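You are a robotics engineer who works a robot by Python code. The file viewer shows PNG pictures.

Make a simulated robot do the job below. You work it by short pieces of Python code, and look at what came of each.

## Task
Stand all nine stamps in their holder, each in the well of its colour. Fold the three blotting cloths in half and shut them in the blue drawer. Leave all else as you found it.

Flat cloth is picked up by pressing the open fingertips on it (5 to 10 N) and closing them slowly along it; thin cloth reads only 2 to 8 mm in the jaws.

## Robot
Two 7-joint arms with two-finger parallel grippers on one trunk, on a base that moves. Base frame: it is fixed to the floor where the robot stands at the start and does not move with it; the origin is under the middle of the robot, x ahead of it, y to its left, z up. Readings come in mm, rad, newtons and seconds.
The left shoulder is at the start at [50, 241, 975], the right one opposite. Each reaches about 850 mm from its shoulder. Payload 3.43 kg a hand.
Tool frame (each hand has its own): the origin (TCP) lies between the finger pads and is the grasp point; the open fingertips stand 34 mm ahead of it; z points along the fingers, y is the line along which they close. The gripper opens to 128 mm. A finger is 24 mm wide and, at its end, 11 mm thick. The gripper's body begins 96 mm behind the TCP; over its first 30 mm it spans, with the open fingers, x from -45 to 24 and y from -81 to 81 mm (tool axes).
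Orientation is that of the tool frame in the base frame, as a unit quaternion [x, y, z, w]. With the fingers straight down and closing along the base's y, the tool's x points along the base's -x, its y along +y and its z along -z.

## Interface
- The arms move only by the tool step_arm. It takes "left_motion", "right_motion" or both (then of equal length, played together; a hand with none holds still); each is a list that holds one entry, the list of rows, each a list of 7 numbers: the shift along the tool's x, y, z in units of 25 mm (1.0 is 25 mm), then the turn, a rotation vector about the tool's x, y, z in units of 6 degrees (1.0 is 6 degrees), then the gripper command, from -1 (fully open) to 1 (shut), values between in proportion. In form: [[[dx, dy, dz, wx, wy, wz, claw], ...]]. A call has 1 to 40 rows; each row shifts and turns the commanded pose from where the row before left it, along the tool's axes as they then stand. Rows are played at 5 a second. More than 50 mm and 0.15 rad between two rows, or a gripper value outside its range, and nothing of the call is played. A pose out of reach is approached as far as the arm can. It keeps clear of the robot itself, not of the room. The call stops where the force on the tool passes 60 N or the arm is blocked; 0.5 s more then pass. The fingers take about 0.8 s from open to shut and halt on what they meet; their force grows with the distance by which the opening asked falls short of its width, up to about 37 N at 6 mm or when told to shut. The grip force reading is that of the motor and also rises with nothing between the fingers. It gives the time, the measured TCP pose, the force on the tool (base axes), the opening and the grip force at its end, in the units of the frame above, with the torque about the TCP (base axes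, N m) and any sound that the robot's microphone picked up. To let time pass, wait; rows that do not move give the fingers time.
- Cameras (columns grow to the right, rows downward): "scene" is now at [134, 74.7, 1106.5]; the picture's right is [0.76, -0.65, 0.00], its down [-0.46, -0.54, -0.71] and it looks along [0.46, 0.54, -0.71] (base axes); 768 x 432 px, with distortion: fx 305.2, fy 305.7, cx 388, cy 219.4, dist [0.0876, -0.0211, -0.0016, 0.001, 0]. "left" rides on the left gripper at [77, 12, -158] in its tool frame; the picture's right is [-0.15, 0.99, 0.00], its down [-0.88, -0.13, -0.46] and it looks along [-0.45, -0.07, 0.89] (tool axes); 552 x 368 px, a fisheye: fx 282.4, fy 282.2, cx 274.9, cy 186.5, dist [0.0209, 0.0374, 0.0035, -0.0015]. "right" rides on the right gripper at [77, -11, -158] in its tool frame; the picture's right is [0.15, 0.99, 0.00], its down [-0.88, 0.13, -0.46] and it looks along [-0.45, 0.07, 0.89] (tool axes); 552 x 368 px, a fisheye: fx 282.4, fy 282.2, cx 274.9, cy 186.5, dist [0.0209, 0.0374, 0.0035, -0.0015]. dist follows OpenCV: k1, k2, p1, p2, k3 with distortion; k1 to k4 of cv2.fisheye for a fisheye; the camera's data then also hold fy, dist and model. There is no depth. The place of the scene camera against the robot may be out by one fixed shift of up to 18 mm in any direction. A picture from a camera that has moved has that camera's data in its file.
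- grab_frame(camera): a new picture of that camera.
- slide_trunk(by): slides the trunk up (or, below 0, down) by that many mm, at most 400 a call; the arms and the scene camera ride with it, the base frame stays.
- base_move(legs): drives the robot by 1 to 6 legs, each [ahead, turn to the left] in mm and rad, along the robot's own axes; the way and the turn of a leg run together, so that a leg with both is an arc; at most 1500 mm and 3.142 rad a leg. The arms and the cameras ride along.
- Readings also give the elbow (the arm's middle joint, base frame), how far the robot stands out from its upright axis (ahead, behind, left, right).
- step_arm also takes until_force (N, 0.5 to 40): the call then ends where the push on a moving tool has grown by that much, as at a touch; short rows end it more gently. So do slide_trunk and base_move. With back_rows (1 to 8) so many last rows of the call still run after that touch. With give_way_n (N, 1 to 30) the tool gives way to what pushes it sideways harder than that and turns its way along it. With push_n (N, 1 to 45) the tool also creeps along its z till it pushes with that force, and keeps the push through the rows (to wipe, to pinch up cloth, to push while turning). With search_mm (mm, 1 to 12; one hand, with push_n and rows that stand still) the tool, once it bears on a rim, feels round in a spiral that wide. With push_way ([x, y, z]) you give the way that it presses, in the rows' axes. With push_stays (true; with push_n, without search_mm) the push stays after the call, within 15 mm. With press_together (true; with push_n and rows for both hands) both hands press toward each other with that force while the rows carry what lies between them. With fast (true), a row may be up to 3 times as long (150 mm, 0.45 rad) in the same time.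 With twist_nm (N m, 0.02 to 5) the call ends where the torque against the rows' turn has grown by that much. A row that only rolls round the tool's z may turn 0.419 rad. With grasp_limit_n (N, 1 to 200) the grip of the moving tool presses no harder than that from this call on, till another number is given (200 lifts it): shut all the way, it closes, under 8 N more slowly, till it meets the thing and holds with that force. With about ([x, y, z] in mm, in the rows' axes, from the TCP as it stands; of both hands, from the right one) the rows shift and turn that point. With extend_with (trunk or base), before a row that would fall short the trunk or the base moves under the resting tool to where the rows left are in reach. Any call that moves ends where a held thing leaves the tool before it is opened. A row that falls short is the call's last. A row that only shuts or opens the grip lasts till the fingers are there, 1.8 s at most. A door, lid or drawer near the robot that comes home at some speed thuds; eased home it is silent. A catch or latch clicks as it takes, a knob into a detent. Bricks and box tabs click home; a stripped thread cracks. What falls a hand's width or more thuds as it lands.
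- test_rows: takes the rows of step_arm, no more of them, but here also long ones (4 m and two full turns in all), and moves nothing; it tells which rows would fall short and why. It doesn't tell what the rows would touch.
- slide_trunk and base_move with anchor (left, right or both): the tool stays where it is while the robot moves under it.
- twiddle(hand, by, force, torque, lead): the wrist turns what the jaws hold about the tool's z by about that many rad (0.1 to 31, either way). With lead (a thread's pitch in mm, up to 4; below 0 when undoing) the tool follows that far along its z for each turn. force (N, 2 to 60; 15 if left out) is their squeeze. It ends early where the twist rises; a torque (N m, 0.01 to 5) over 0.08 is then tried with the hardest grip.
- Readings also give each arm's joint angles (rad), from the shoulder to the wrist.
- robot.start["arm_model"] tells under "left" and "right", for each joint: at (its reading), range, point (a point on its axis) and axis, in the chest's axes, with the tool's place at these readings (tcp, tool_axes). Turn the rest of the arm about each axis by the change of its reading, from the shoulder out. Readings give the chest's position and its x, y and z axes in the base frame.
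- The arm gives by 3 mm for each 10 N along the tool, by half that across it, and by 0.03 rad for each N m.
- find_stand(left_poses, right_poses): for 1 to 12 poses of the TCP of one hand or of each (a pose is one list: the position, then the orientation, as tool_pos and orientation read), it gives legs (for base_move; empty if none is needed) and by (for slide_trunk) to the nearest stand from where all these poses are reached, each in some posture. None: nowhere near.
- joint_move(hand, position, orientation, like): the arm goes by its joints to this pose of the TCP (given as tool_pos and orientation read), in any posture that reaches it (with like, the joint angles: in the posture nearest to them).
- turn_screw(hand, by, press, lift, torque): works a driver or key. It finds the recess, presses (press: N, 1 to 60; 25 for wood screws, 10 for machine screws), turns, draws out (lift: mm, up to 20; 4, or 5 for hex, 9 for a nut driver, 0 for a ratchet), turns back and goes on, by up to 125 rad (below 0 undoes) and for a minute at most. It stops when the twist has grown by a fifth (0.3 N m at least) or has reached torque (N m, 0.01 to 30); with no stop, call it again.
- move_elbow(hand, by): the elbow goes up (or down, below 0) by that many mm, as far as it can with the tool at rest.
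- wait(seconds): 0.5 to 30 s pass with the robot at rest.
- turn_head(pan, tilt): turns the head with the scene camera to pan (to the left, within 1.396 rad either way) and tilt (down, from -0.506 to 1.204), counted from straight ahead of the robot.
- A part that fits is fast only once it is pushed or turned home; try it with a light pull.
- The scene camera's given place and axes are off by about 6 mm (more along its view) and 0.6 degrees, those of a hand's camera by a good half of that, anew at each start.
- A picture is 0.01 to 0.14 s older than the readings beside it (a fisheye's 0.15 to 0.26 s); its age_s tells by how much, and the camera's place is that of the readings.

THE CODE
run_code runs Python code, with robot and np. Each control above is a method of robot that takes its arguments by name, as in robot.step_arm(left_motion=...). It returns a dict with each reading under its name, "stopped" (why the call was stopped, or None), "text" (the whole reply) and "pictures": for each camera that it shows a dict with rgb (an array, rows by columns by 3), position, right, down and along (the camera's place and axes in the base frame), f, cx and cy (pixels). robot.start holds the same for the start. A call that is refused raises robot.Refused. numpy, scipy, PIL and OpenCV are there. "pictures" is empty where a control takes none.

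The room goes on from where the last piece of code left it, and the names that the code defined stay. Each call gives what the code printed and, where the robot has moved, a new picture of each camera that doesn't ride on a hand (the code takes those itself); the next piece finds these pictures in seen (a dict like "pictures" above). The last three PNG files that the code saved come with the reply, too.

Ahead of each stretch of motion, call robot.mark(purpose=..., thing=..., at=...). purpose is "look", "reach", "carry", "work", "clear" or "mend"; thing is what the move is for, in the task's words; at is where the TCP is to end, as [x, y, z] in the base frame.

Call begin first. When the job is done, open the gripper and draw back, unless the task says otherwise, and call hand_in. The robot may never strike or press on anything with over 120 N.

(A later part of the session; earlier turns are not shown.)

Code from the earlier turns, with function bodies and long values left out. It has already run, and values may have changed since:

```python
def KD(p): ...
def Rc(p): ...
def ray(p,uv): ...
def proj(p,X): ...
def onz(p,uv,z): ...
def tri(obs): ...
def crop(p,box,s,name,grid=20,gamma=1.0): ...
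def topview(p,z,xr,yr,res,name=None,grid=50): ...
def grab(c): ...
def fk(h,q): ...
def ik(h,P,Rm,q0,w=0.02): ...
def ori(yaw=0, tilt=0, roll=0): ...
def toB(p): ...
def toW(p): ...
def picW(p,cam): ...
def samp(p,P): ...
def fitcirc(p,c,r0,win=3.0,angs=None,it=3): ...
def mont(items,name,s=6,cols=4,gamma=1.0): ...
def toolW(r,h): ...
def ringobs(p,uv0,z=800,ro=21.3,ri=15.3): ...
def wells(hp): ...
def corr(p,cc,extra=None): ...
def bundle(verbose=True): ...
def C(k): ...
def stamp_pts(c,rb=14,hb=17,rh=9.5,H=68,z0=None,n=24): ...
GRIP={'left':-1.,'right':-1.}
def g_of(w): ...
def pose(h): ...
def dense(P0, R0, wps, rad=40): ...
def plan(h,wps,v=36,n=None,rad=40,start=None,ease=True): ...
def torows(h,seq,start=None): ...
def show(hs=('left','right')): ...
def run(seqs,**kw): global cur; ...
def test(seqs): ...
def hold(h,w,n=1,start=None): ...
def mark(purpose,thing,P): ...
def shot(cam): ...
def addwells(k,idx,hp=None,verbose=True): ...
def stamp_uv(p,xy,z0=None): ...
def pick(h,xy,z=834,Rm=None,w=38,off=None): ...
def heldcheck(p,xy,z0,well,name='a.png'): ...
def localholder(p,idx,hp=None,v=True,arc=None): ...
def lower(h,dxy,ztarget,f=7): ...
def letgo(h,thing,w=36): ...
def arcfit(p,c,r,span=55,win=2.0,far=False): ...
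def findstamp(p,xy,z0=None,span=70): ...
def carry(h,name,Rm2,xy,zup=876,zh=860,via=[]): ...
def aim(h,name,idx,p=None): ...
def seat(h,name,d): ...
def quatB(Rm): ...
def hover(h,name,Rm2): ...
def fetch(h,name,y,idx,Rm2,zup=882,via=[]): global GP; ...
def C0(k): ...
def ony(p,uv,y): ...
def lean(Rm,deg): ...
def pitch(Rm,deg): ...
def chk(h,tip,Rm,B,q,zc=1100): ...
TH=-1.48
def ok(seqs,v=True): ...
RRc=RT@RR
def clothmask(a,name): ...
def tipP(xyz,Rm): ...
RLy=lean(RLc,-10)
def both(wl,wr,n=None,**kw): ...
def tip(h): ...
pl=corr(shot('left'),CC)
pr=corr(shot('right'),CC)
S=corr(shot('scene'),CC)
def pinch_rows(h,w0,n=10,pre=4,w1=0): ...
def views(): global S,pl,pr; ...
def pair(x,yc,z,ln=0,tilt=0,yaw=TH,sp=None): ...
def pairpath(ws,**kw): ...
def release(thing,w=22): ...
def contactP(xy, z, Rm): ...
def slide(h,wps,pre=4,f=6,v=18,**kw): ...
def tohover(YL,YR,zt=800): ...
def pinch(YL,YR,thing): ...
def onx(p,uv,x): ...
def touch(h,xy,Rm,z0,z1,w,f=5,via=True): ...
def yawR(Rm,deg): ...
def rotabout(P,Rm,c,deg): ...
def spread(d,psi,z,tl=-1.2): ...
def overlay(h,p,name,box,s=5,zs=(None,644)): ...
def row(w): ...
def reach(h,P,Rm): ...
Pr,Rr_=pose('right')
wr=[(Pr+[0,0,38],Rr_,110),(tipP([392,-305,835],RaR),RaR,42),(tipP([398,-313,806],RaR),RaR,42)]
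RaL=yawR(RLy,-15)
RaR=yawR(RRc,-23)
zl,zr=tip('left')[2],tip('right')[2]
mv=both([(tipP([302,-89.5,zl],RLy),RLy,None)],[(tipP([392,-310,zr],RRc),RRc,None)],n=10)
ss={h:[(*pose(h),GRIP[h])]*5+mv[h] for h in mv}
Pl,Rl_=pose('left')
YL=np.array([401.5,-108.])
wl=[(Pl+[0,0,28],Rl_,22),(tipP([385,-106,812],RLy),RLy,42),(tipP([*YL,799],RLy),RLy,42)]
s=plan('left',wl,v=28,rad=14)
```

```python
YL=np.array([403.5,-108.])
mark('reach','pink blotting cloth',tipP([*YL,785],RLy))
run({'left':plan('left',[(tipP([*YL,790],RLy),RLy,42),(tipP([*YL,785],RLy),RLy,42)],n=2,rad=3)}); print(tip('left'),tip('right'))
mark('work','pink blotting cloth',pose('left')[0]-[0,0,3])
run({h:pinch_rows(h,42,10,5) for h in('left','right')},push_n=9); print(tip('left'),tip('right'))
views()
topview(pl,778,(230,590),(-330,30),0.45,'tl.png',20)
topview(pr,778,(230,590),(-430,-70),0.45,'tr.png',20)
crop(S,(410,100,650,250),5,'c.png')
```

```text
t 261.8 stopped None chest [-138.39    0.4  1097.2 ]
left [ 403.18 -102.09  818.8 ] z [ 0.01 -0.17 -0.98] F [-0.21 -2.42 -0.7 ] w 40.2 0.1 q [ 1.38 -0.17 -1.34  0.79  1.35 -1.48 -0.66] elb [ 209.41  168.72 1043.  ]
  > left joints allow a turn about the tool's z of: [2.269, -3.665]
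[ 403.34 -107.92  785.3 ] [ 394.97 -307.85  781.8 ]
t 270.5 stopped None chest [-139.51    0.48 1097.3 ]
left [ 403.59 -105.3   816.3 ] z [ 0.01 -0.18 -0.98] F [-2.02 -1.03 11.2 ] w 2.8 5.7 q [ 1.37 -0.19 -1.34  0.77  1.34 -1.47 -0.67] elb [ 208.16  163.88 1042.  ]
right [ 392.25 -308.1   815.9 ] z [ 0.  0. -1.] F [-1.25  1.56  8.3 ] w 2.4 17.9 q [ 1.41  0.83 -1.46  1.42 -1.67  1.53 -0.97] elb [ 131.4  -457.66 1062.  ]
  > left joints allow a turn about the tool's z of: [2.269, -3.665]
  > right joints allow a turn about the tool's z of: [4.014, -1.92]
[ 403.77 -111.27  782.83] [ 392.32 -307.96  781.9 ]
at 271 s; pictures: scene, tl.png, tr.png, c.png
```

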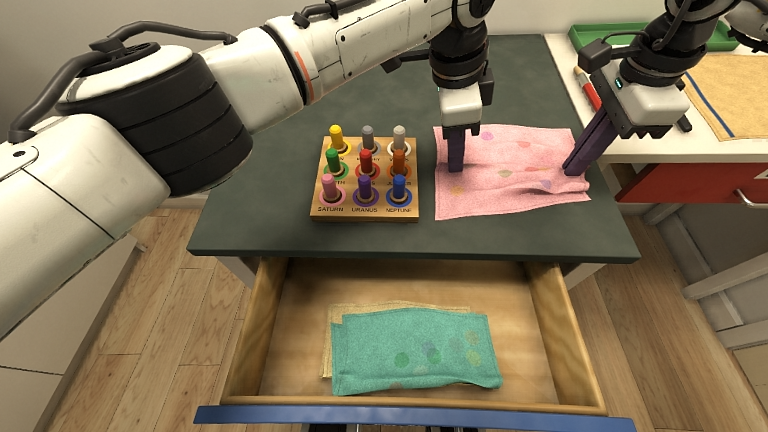

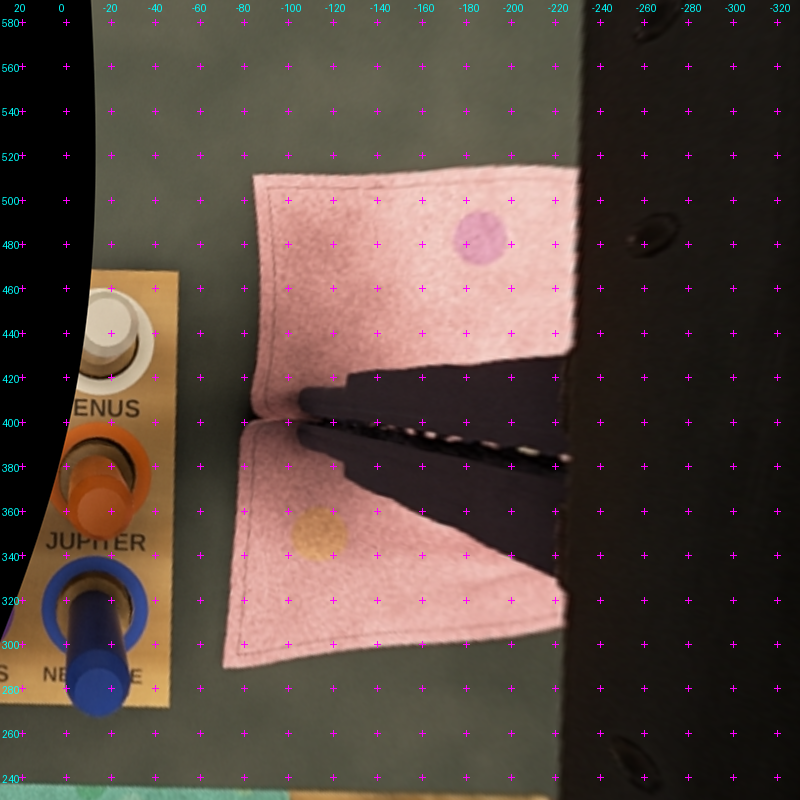

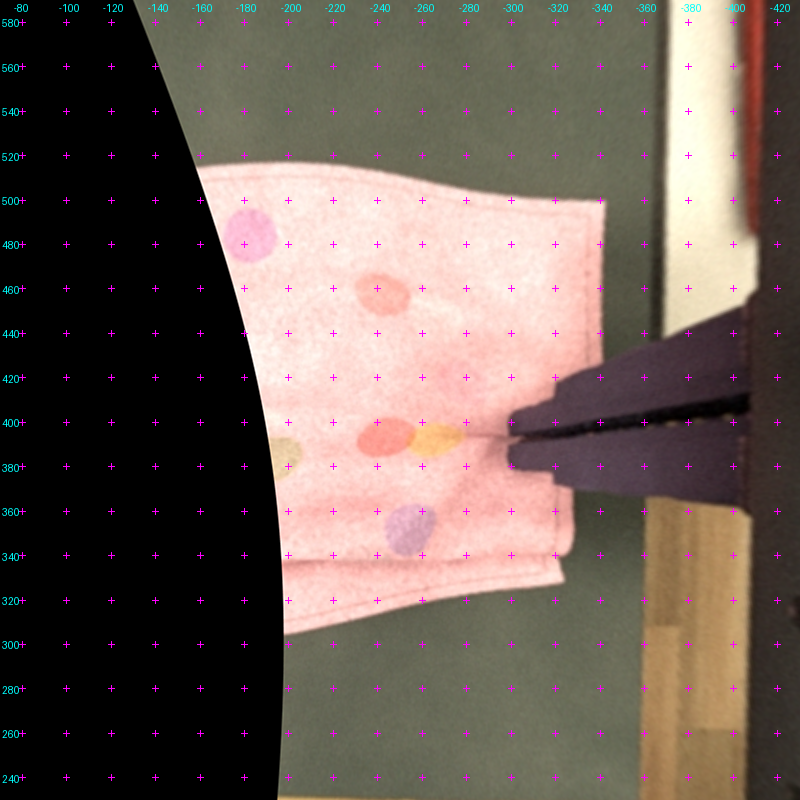

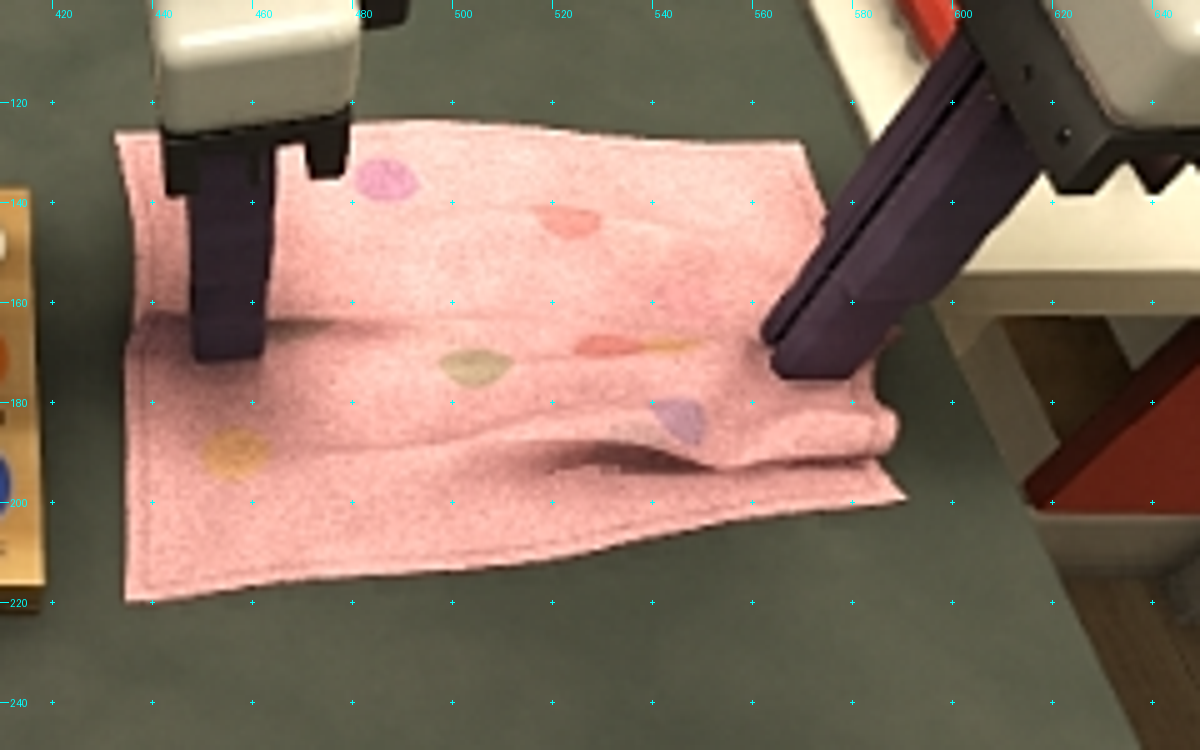

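```python
tl_,tr_=tip('left'),tip('right'); SP=float(np.hypot(*(tl_-tr_)[:2])); cx,cy=((tl_+tr_)/2)[:2]; print(SP,cx,cy)
ss=pairpath([(cx+3,cy,850,-11),(cx-8,cy,918,-15),(310,cy,918,-12)],v=22,rad=22)
if ok(ss):
    mark('work','pink blotting cloth',ss['left'][-1][0])
    run(ss); print(tip('left'),tip('right'))
    views()
    crop(pl,(60,20,500,320),2,'a.png',grid=40); crop(pr,(60,20,500,320),2,'b.png',grid=40); crop(S,(410,80,700,280),4,'c.png')
```

```text
197.02568385255455 398.0470708450789 -209.61375835868273
every row is in reach
t 273.4 stopped None chest [-138.01   -0.12 1099.5 ]
left [ 313.5  -103.42  945.8 ] z [-0.   -0.21 -0.98] F [ 0.05 -3.01 -0.8 ] w 2.4 4.2 q [ 1.48 -0.02 -1.19  1.33  1.44 -1.71 -0.27] elb [ 221.4  215.2 1079. ]
right [ 307.72 -308.69  948.8 ] z [ 0.  0. -1.] F [-0.77  3.4   0.9 ] w 2.4 17.4 q [ 1.59  1.03 -1.33  1.8  -1.5   1.82 -0.76] elb [  85.99 -497.57 1109.  ]
  > left joints allow a turn about the tool's z of: [2.618, -3.316]
  > right joints allow a turn about the tool's z of: [3.665, -2.094]
[ 313.47 -110.66  912.58] [ 307.78 -308.65  914.8 ]
at 275 s; pictures: scene, a.png, b.png, c.png
```

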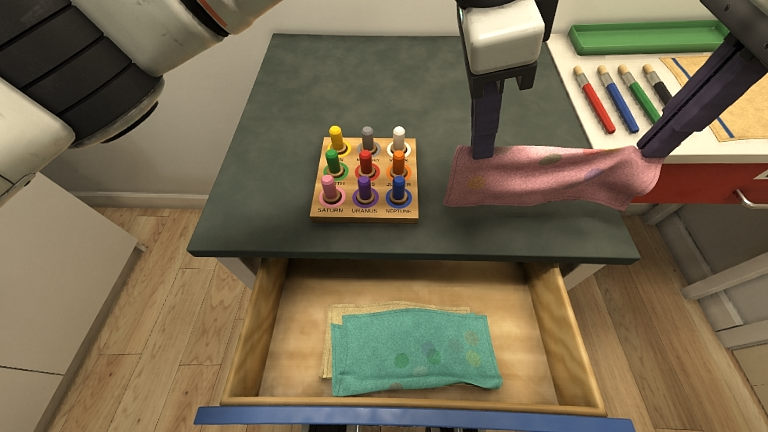

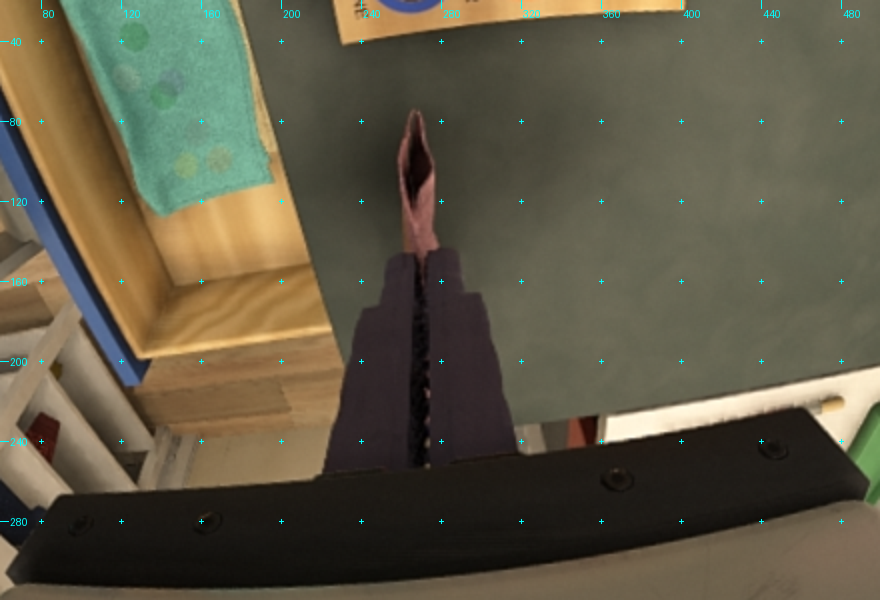

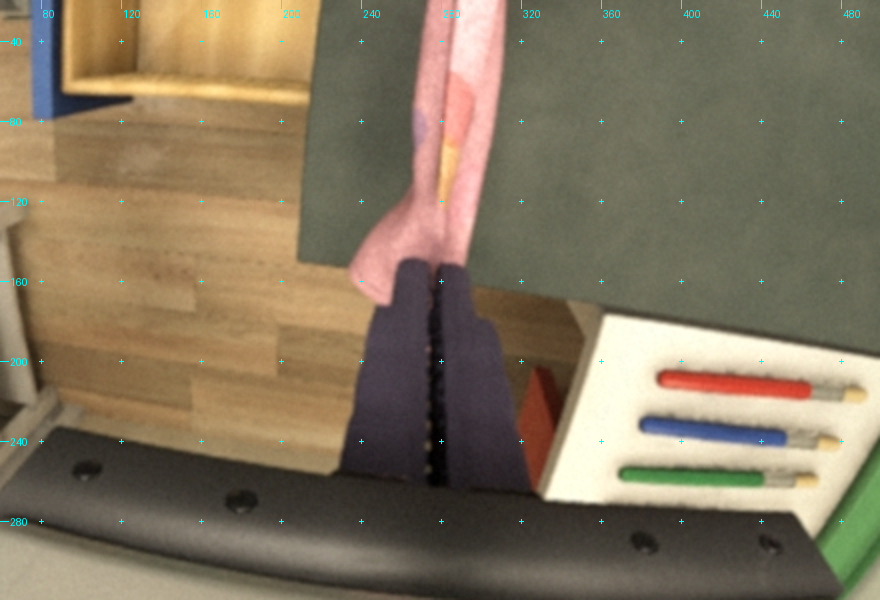

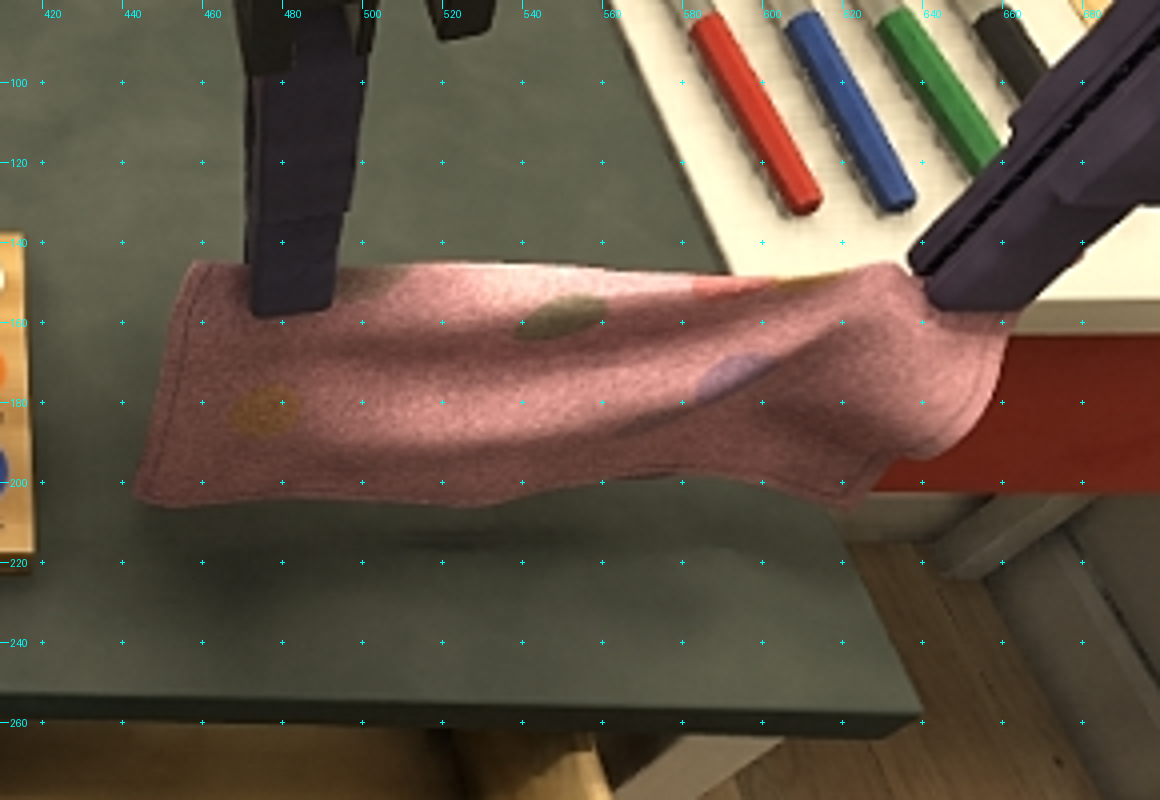

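```python
for uv in((443,204),(470,204),(530,206),(580,197),(622,207),(640,193),(655,180),(662,160)):
    print(uv,onx(S,uv,310),onx(S,uv,285))
crop(S,(560,120,700,230),8,'c.png',gamma=0.7)
crop(pr,(200,0,360,200),5,'b.png',grid=20)
crop(pl,(220,50,320,170),7,'a.png',grid=20,gamma=0.7)
```

```text
(443, 204) [310.   -79.96 801.42] [285.   -72.22 836.64]
(470, 204) [ 310.   -122.38  800.78] [ 285.   -110.87  836.06]
(530, 206) [ 310.   -217.25  793.69] [ 285.   -197.29  829.6 ]
(580, 197) [ 310.   -281.09  815.87] [ 285.   -255.46  849.81]
(622, 207) [ 310.   -357.26  788.22] [ 285.   -324.85  824.61]
(640, 193) [ 310.   -359.82  823.63] [ 285.   -327.19  856.87]
(655, 180) [ 310.   -359.65  852.66] [ 285.   -327.03  883.33]
(662, 160) [ 310.   -340.07  892.07] [ 285.   -309.19  919.23]
at 275 s; pictures: c.png, b.png, a.png
```

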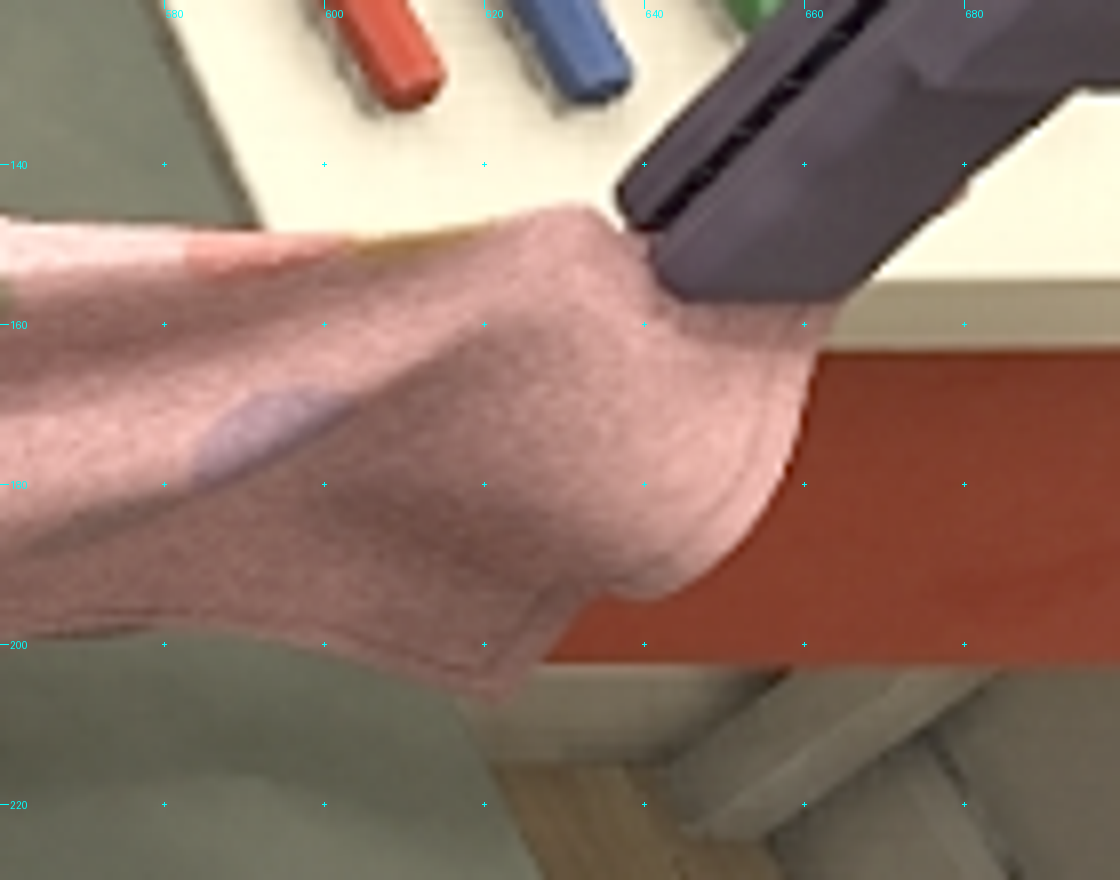

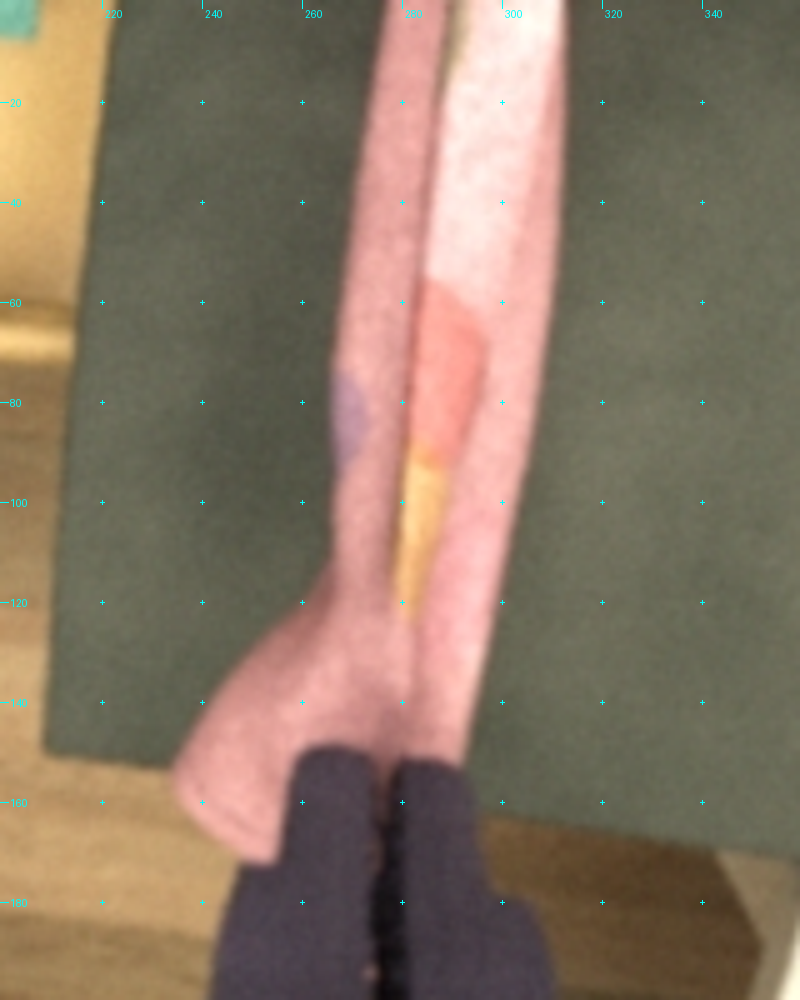

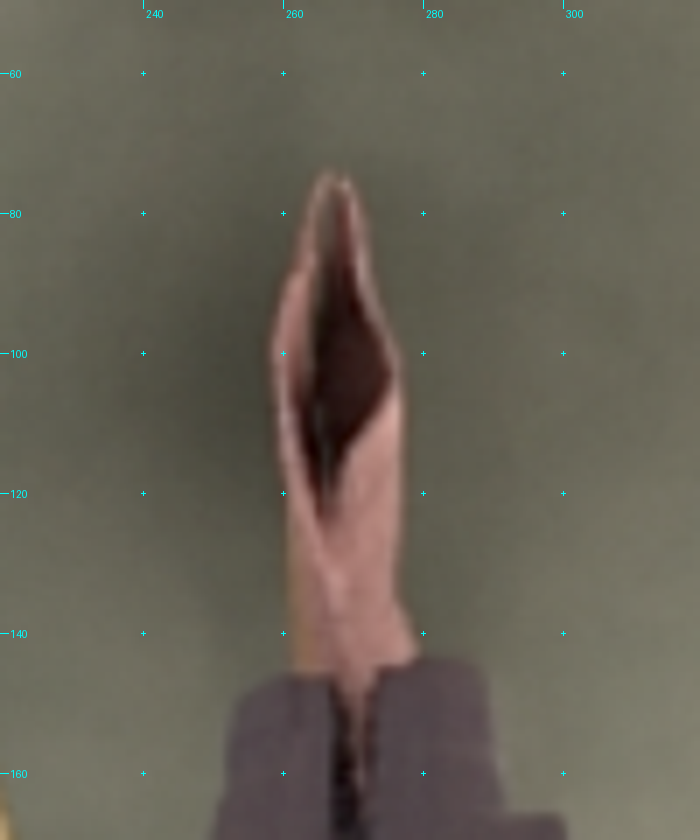

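```python
YC=-22
ss=pairpath([(225,-190,912,-10),(212,YC-15,895,-10),(212,YC,780,-10)],v=26,rad=40)
print(len(ss['left']))
if ok(ss):
    mark('carry','pink blotting cloth',ss['left'][-1][0])
    run(ss); print(tip('left'),tip('right'))
    views()
    crop(pl,(160,20,400,220),4,'a.png',grid=40,gamma=0.7); crop(pr,(160,0,400,200),4,'b.png',grid=40,gamma=0.7); crop(S,(250,200,570,420),4,'c.png')
```

```text
16
every row is in reach
t 278.8 stopped None chest [-138.01   -0.12 1097.6 ]
left [213.32  83.85 814.  ] z [-0.01 -0.17 -0.98] F [ 0.13 -4.68 -1.  ] w 2.4 4.5 q [ 1.19  0.66 -1.33  2.13  1.35 -1.55 -0.18] elb [ 152.34  415.82 1006.  ]
right [ 208.69 -120.58  813.2 ] z [-0.  0. -1.] F [-1.46  2.34  1.3 ] w 2.4 17.8 q [ 1.4   0.67 -1.56  2.15 -1.73  1.56 -0.07] elb [ 163.23 -418.36 1055.  ]
  > left joints allow a turn about the tool's z of: [2.793, -3.316]
  > right joints allow a turn about the tool's z of: [3.142, -2.967]
[212.93  77.96 780.52] [ 208.65 -120.52  779.2 ]
at 279 s; pictures: scene, a.png, b.png, c.png
```

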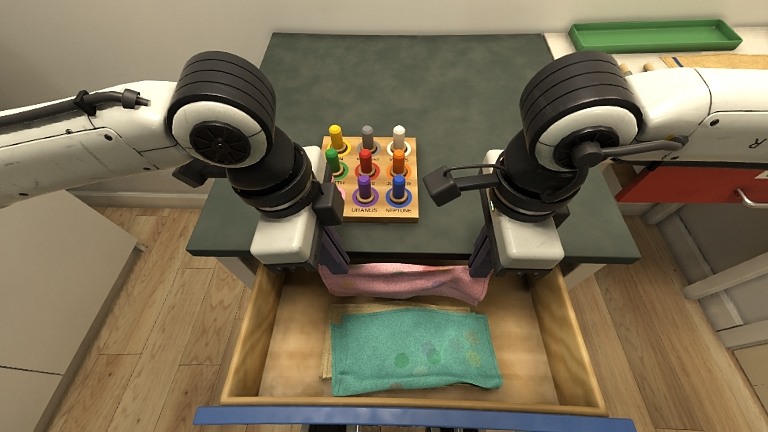

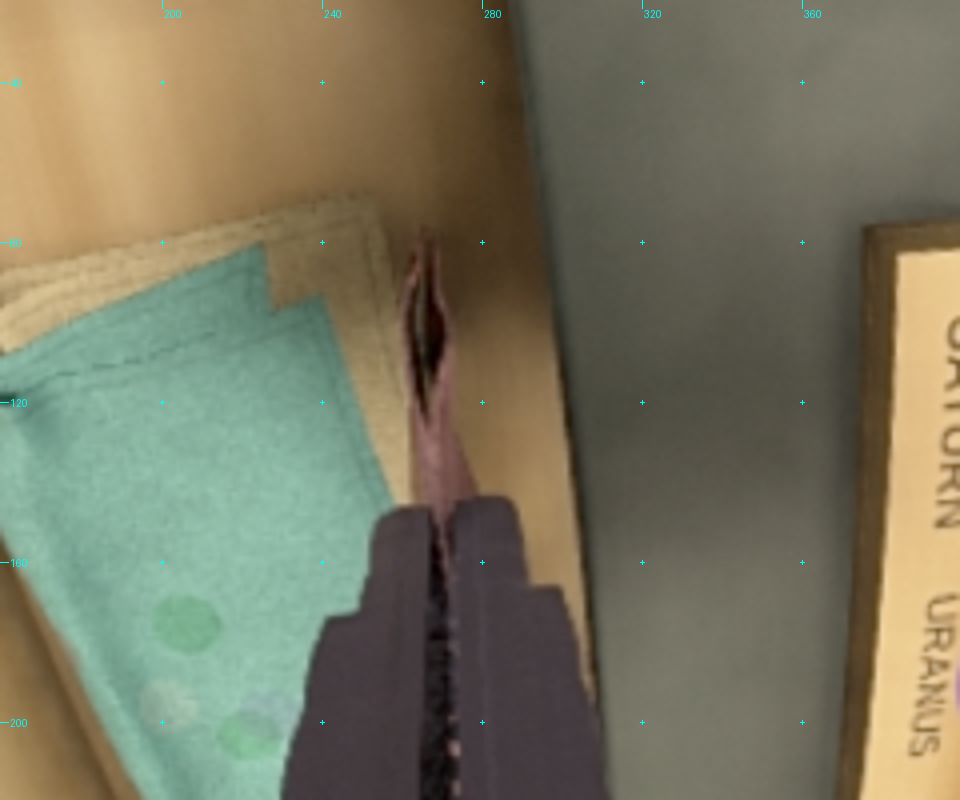

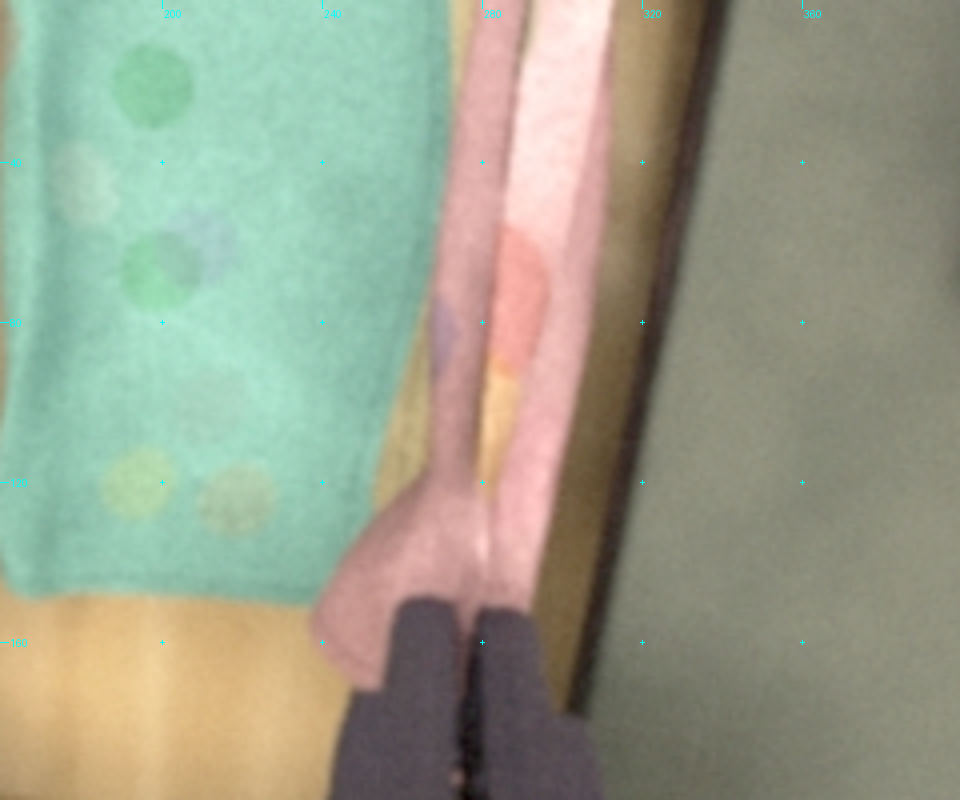

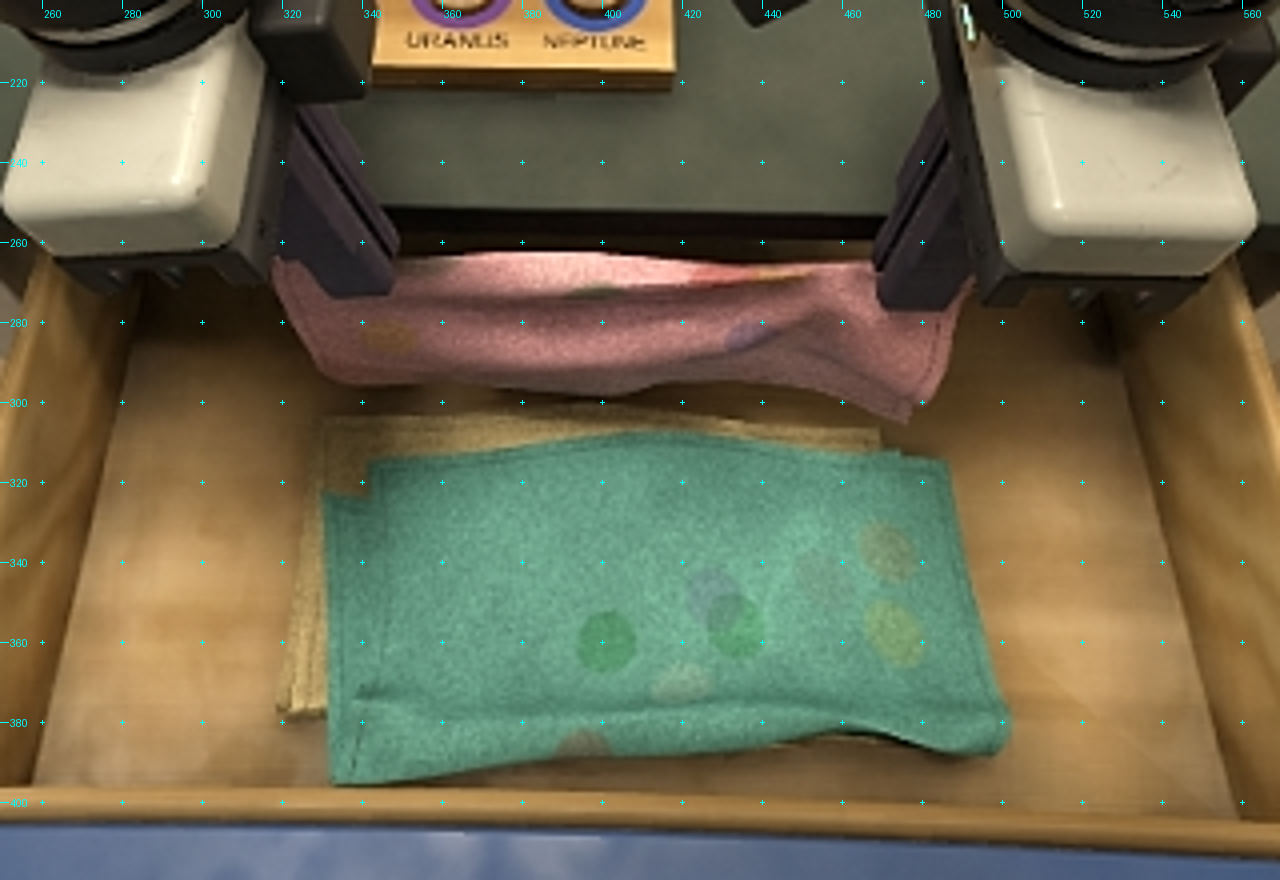

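```python
ss=pairpath([(206,YC,761,-10),(160,YC,729,-10),(98,YC,673,-10,-5)],v=14)
print(len(ss['left']))
if ok(ss):
    mark('carry','pink blotting cloth',ss['left'][-1][0])
    run(ss); print(tip('left'),tip('right'))
    views()
    topview(pl,646,(20,260),(-20,220),0.33,'tl.png',20)
    topview(pr,646,(20,260),(-250,-10),0.33,'tr.png',20)
    crop(S,(250,250,570,432),4,'c.png')
```

```text
14
every row is in reach
t 282.7 stopped None chest [-138.1    -0.09 1097.6 ]
left [103.8   82.48 706.9 ] z [-0.09 -0.17 -0.98] F [ 0.7  -3.28 -1.1 ] w 2.4 4.2 q [ 0.91  0.69 -1.55  2.28  1.   -1.43 -0.01] elb [110.68 422.45 943.  ]
right [  98.47 -121.46  706.4 ] z [-0.09  0.   -1.  ] F [-1.3   4.98  1.1 ] w 2.4 17.9 q [ 1.13  0.67 -1.77  2.3  -2.06  1.45  0.15] elb [ 140.43 -418.68  985.  ]
  > left joints allow a turn about the tool's z of: [3.491, -3.491]
  > right joints allow a turn about the tool's z of: [3.316, -3.491]
[100.89  76.69 673.52] [  95.43 -121.36  672.54]
at 283 s; pictures: scene, tl.png, tr.png, c.png
```

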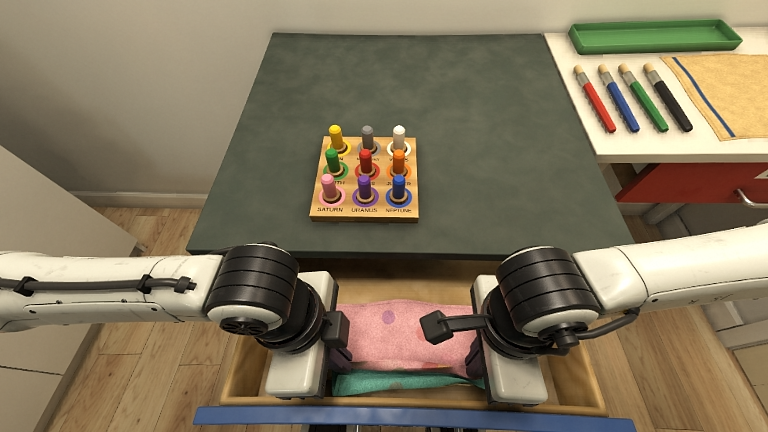

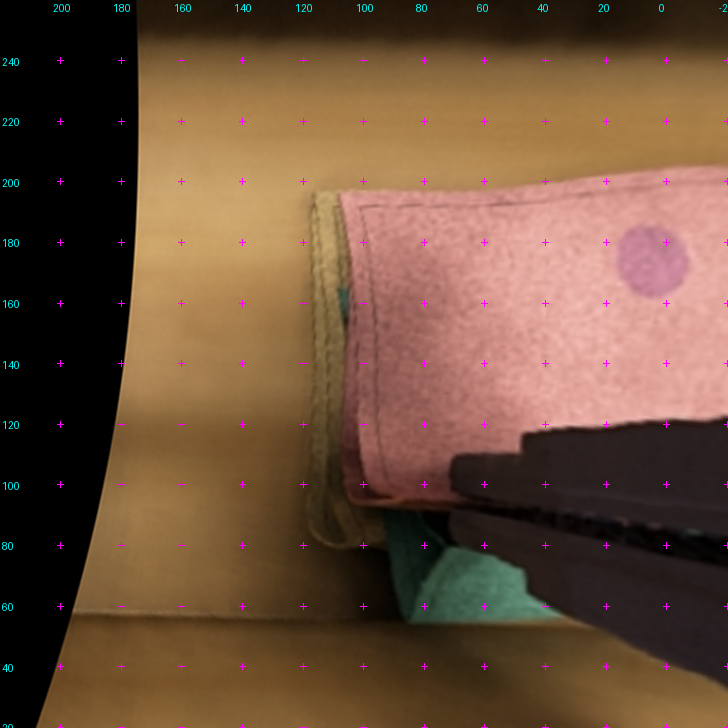

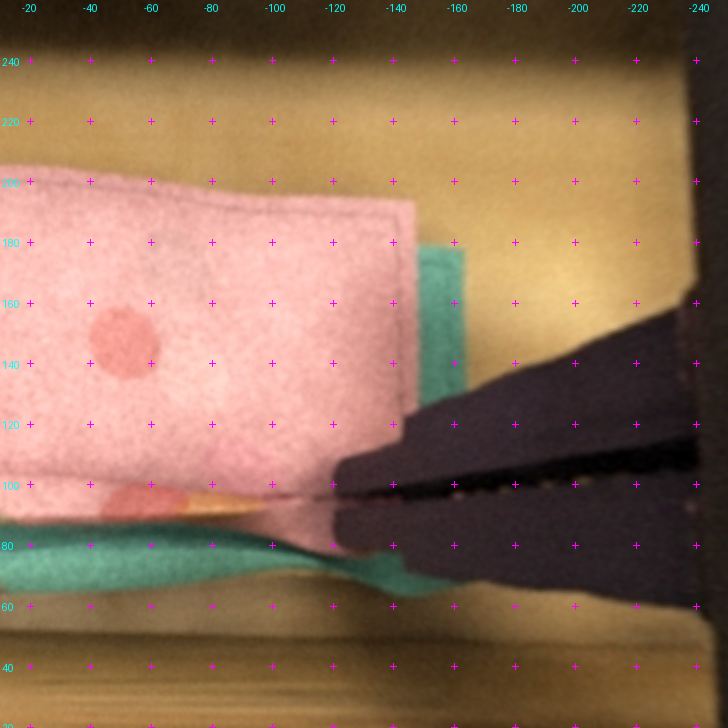

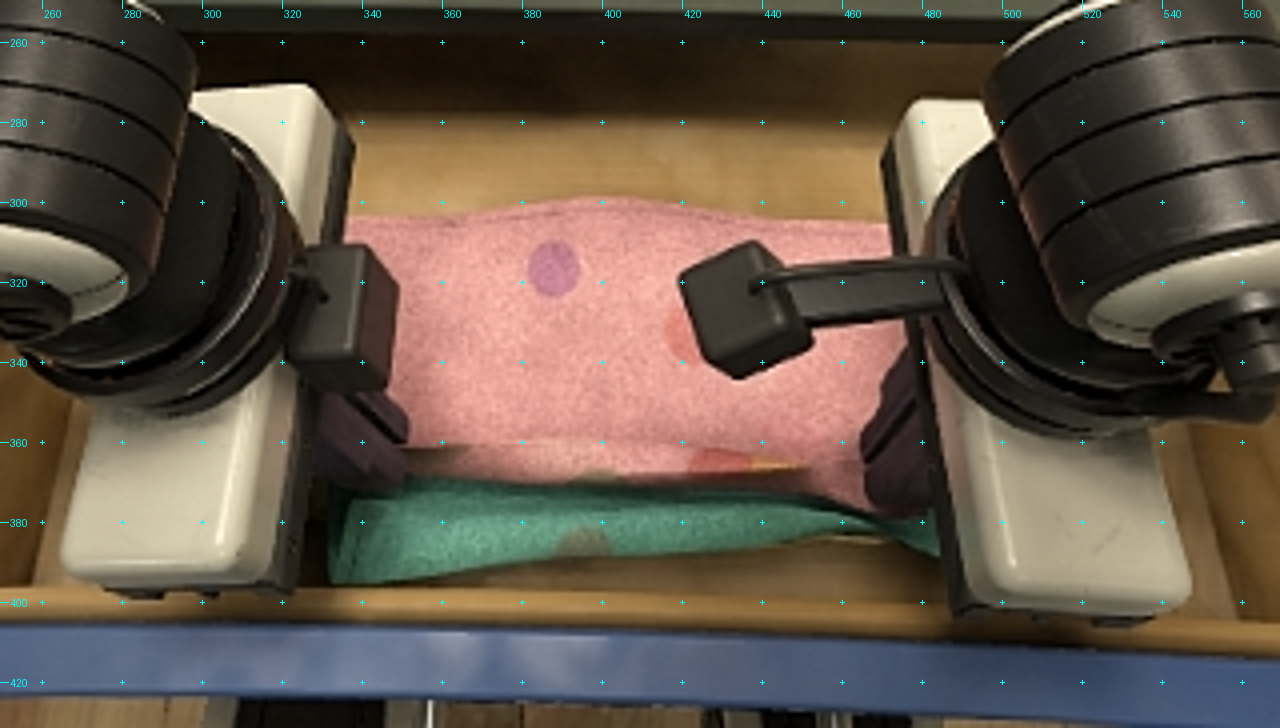

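```python
crop(pr,(180,20,400,200),5,'b.png',grid=20,gamma=0.8)
crop(S,(420,330,520,410),10,'c.png',gamma=0.7)
```

```text
at 283 s; pictures: b.png, c.png
```

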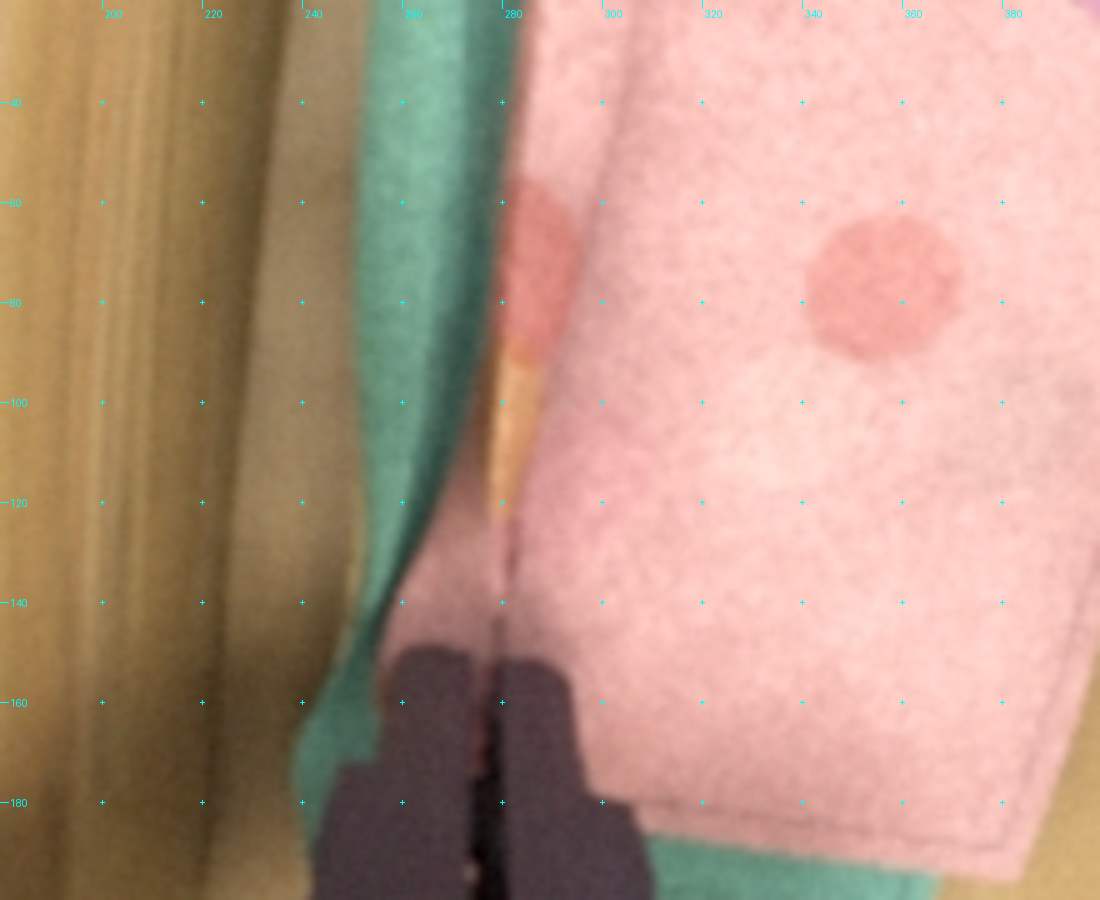

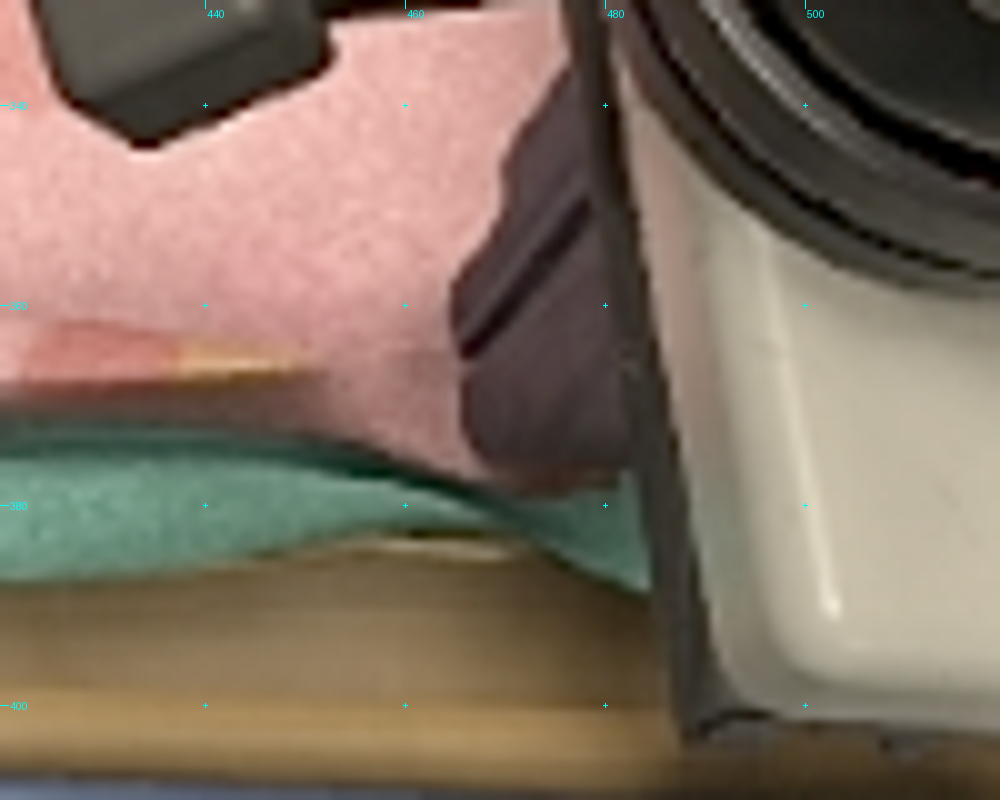

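```python
a,b=pair(84,YC,673,-10,-3,yaw=TH-3.2)
ss=both([a],[b],n=4)
if ok(ss):
    mark('work','pink blotting cloth',ss['right'][-1][0])
    run(ss); print(tip('left'),tip('right'))
    views()
    topview(pl,646,(20,260),(-20,220),0.33,'tl.png',20)
    topview(pr,646,(20,260),(-250,-10),0.33,'tr.png',20)
    crop(S,(250,250,570,432),4,'c.png')
```

```text
every row is in reach
t 283.8 stopped None chest [-138.1    -0.09 1097.4 ]
left [ 94.29  82.04 706.6 ] z [-0.07 -0.17 -0.98] F [ 0.48 -3.74 -0.3 ] w 2.4 4.7 q [ 0.9   0.69 -1.58  2.32  0.96 -1.43 -0.03] elb [109.71 422.7  941.  ]
right [  77.43 -120.57  707.1 ] z [-0.05  0.   -1.  ] F [-0.8  3.3  1.7] w 2.4 18.0 q [ 1.11  0.65 -1.82  2.38 -2.15  1.48  0.3 ] elb [ 140.46 -414.55  979.  ]
  > left joints allow a turn about the tool's z of: [3.665, -3.665]
  > right joints allow a turn about the tool's z of: [3.142, -0.873]
[ 91.97  76.21 673.18] [  75.63 -120.52  673.15]
at 284 s; pictures: scene, tl.png, tr.png, c.png
```

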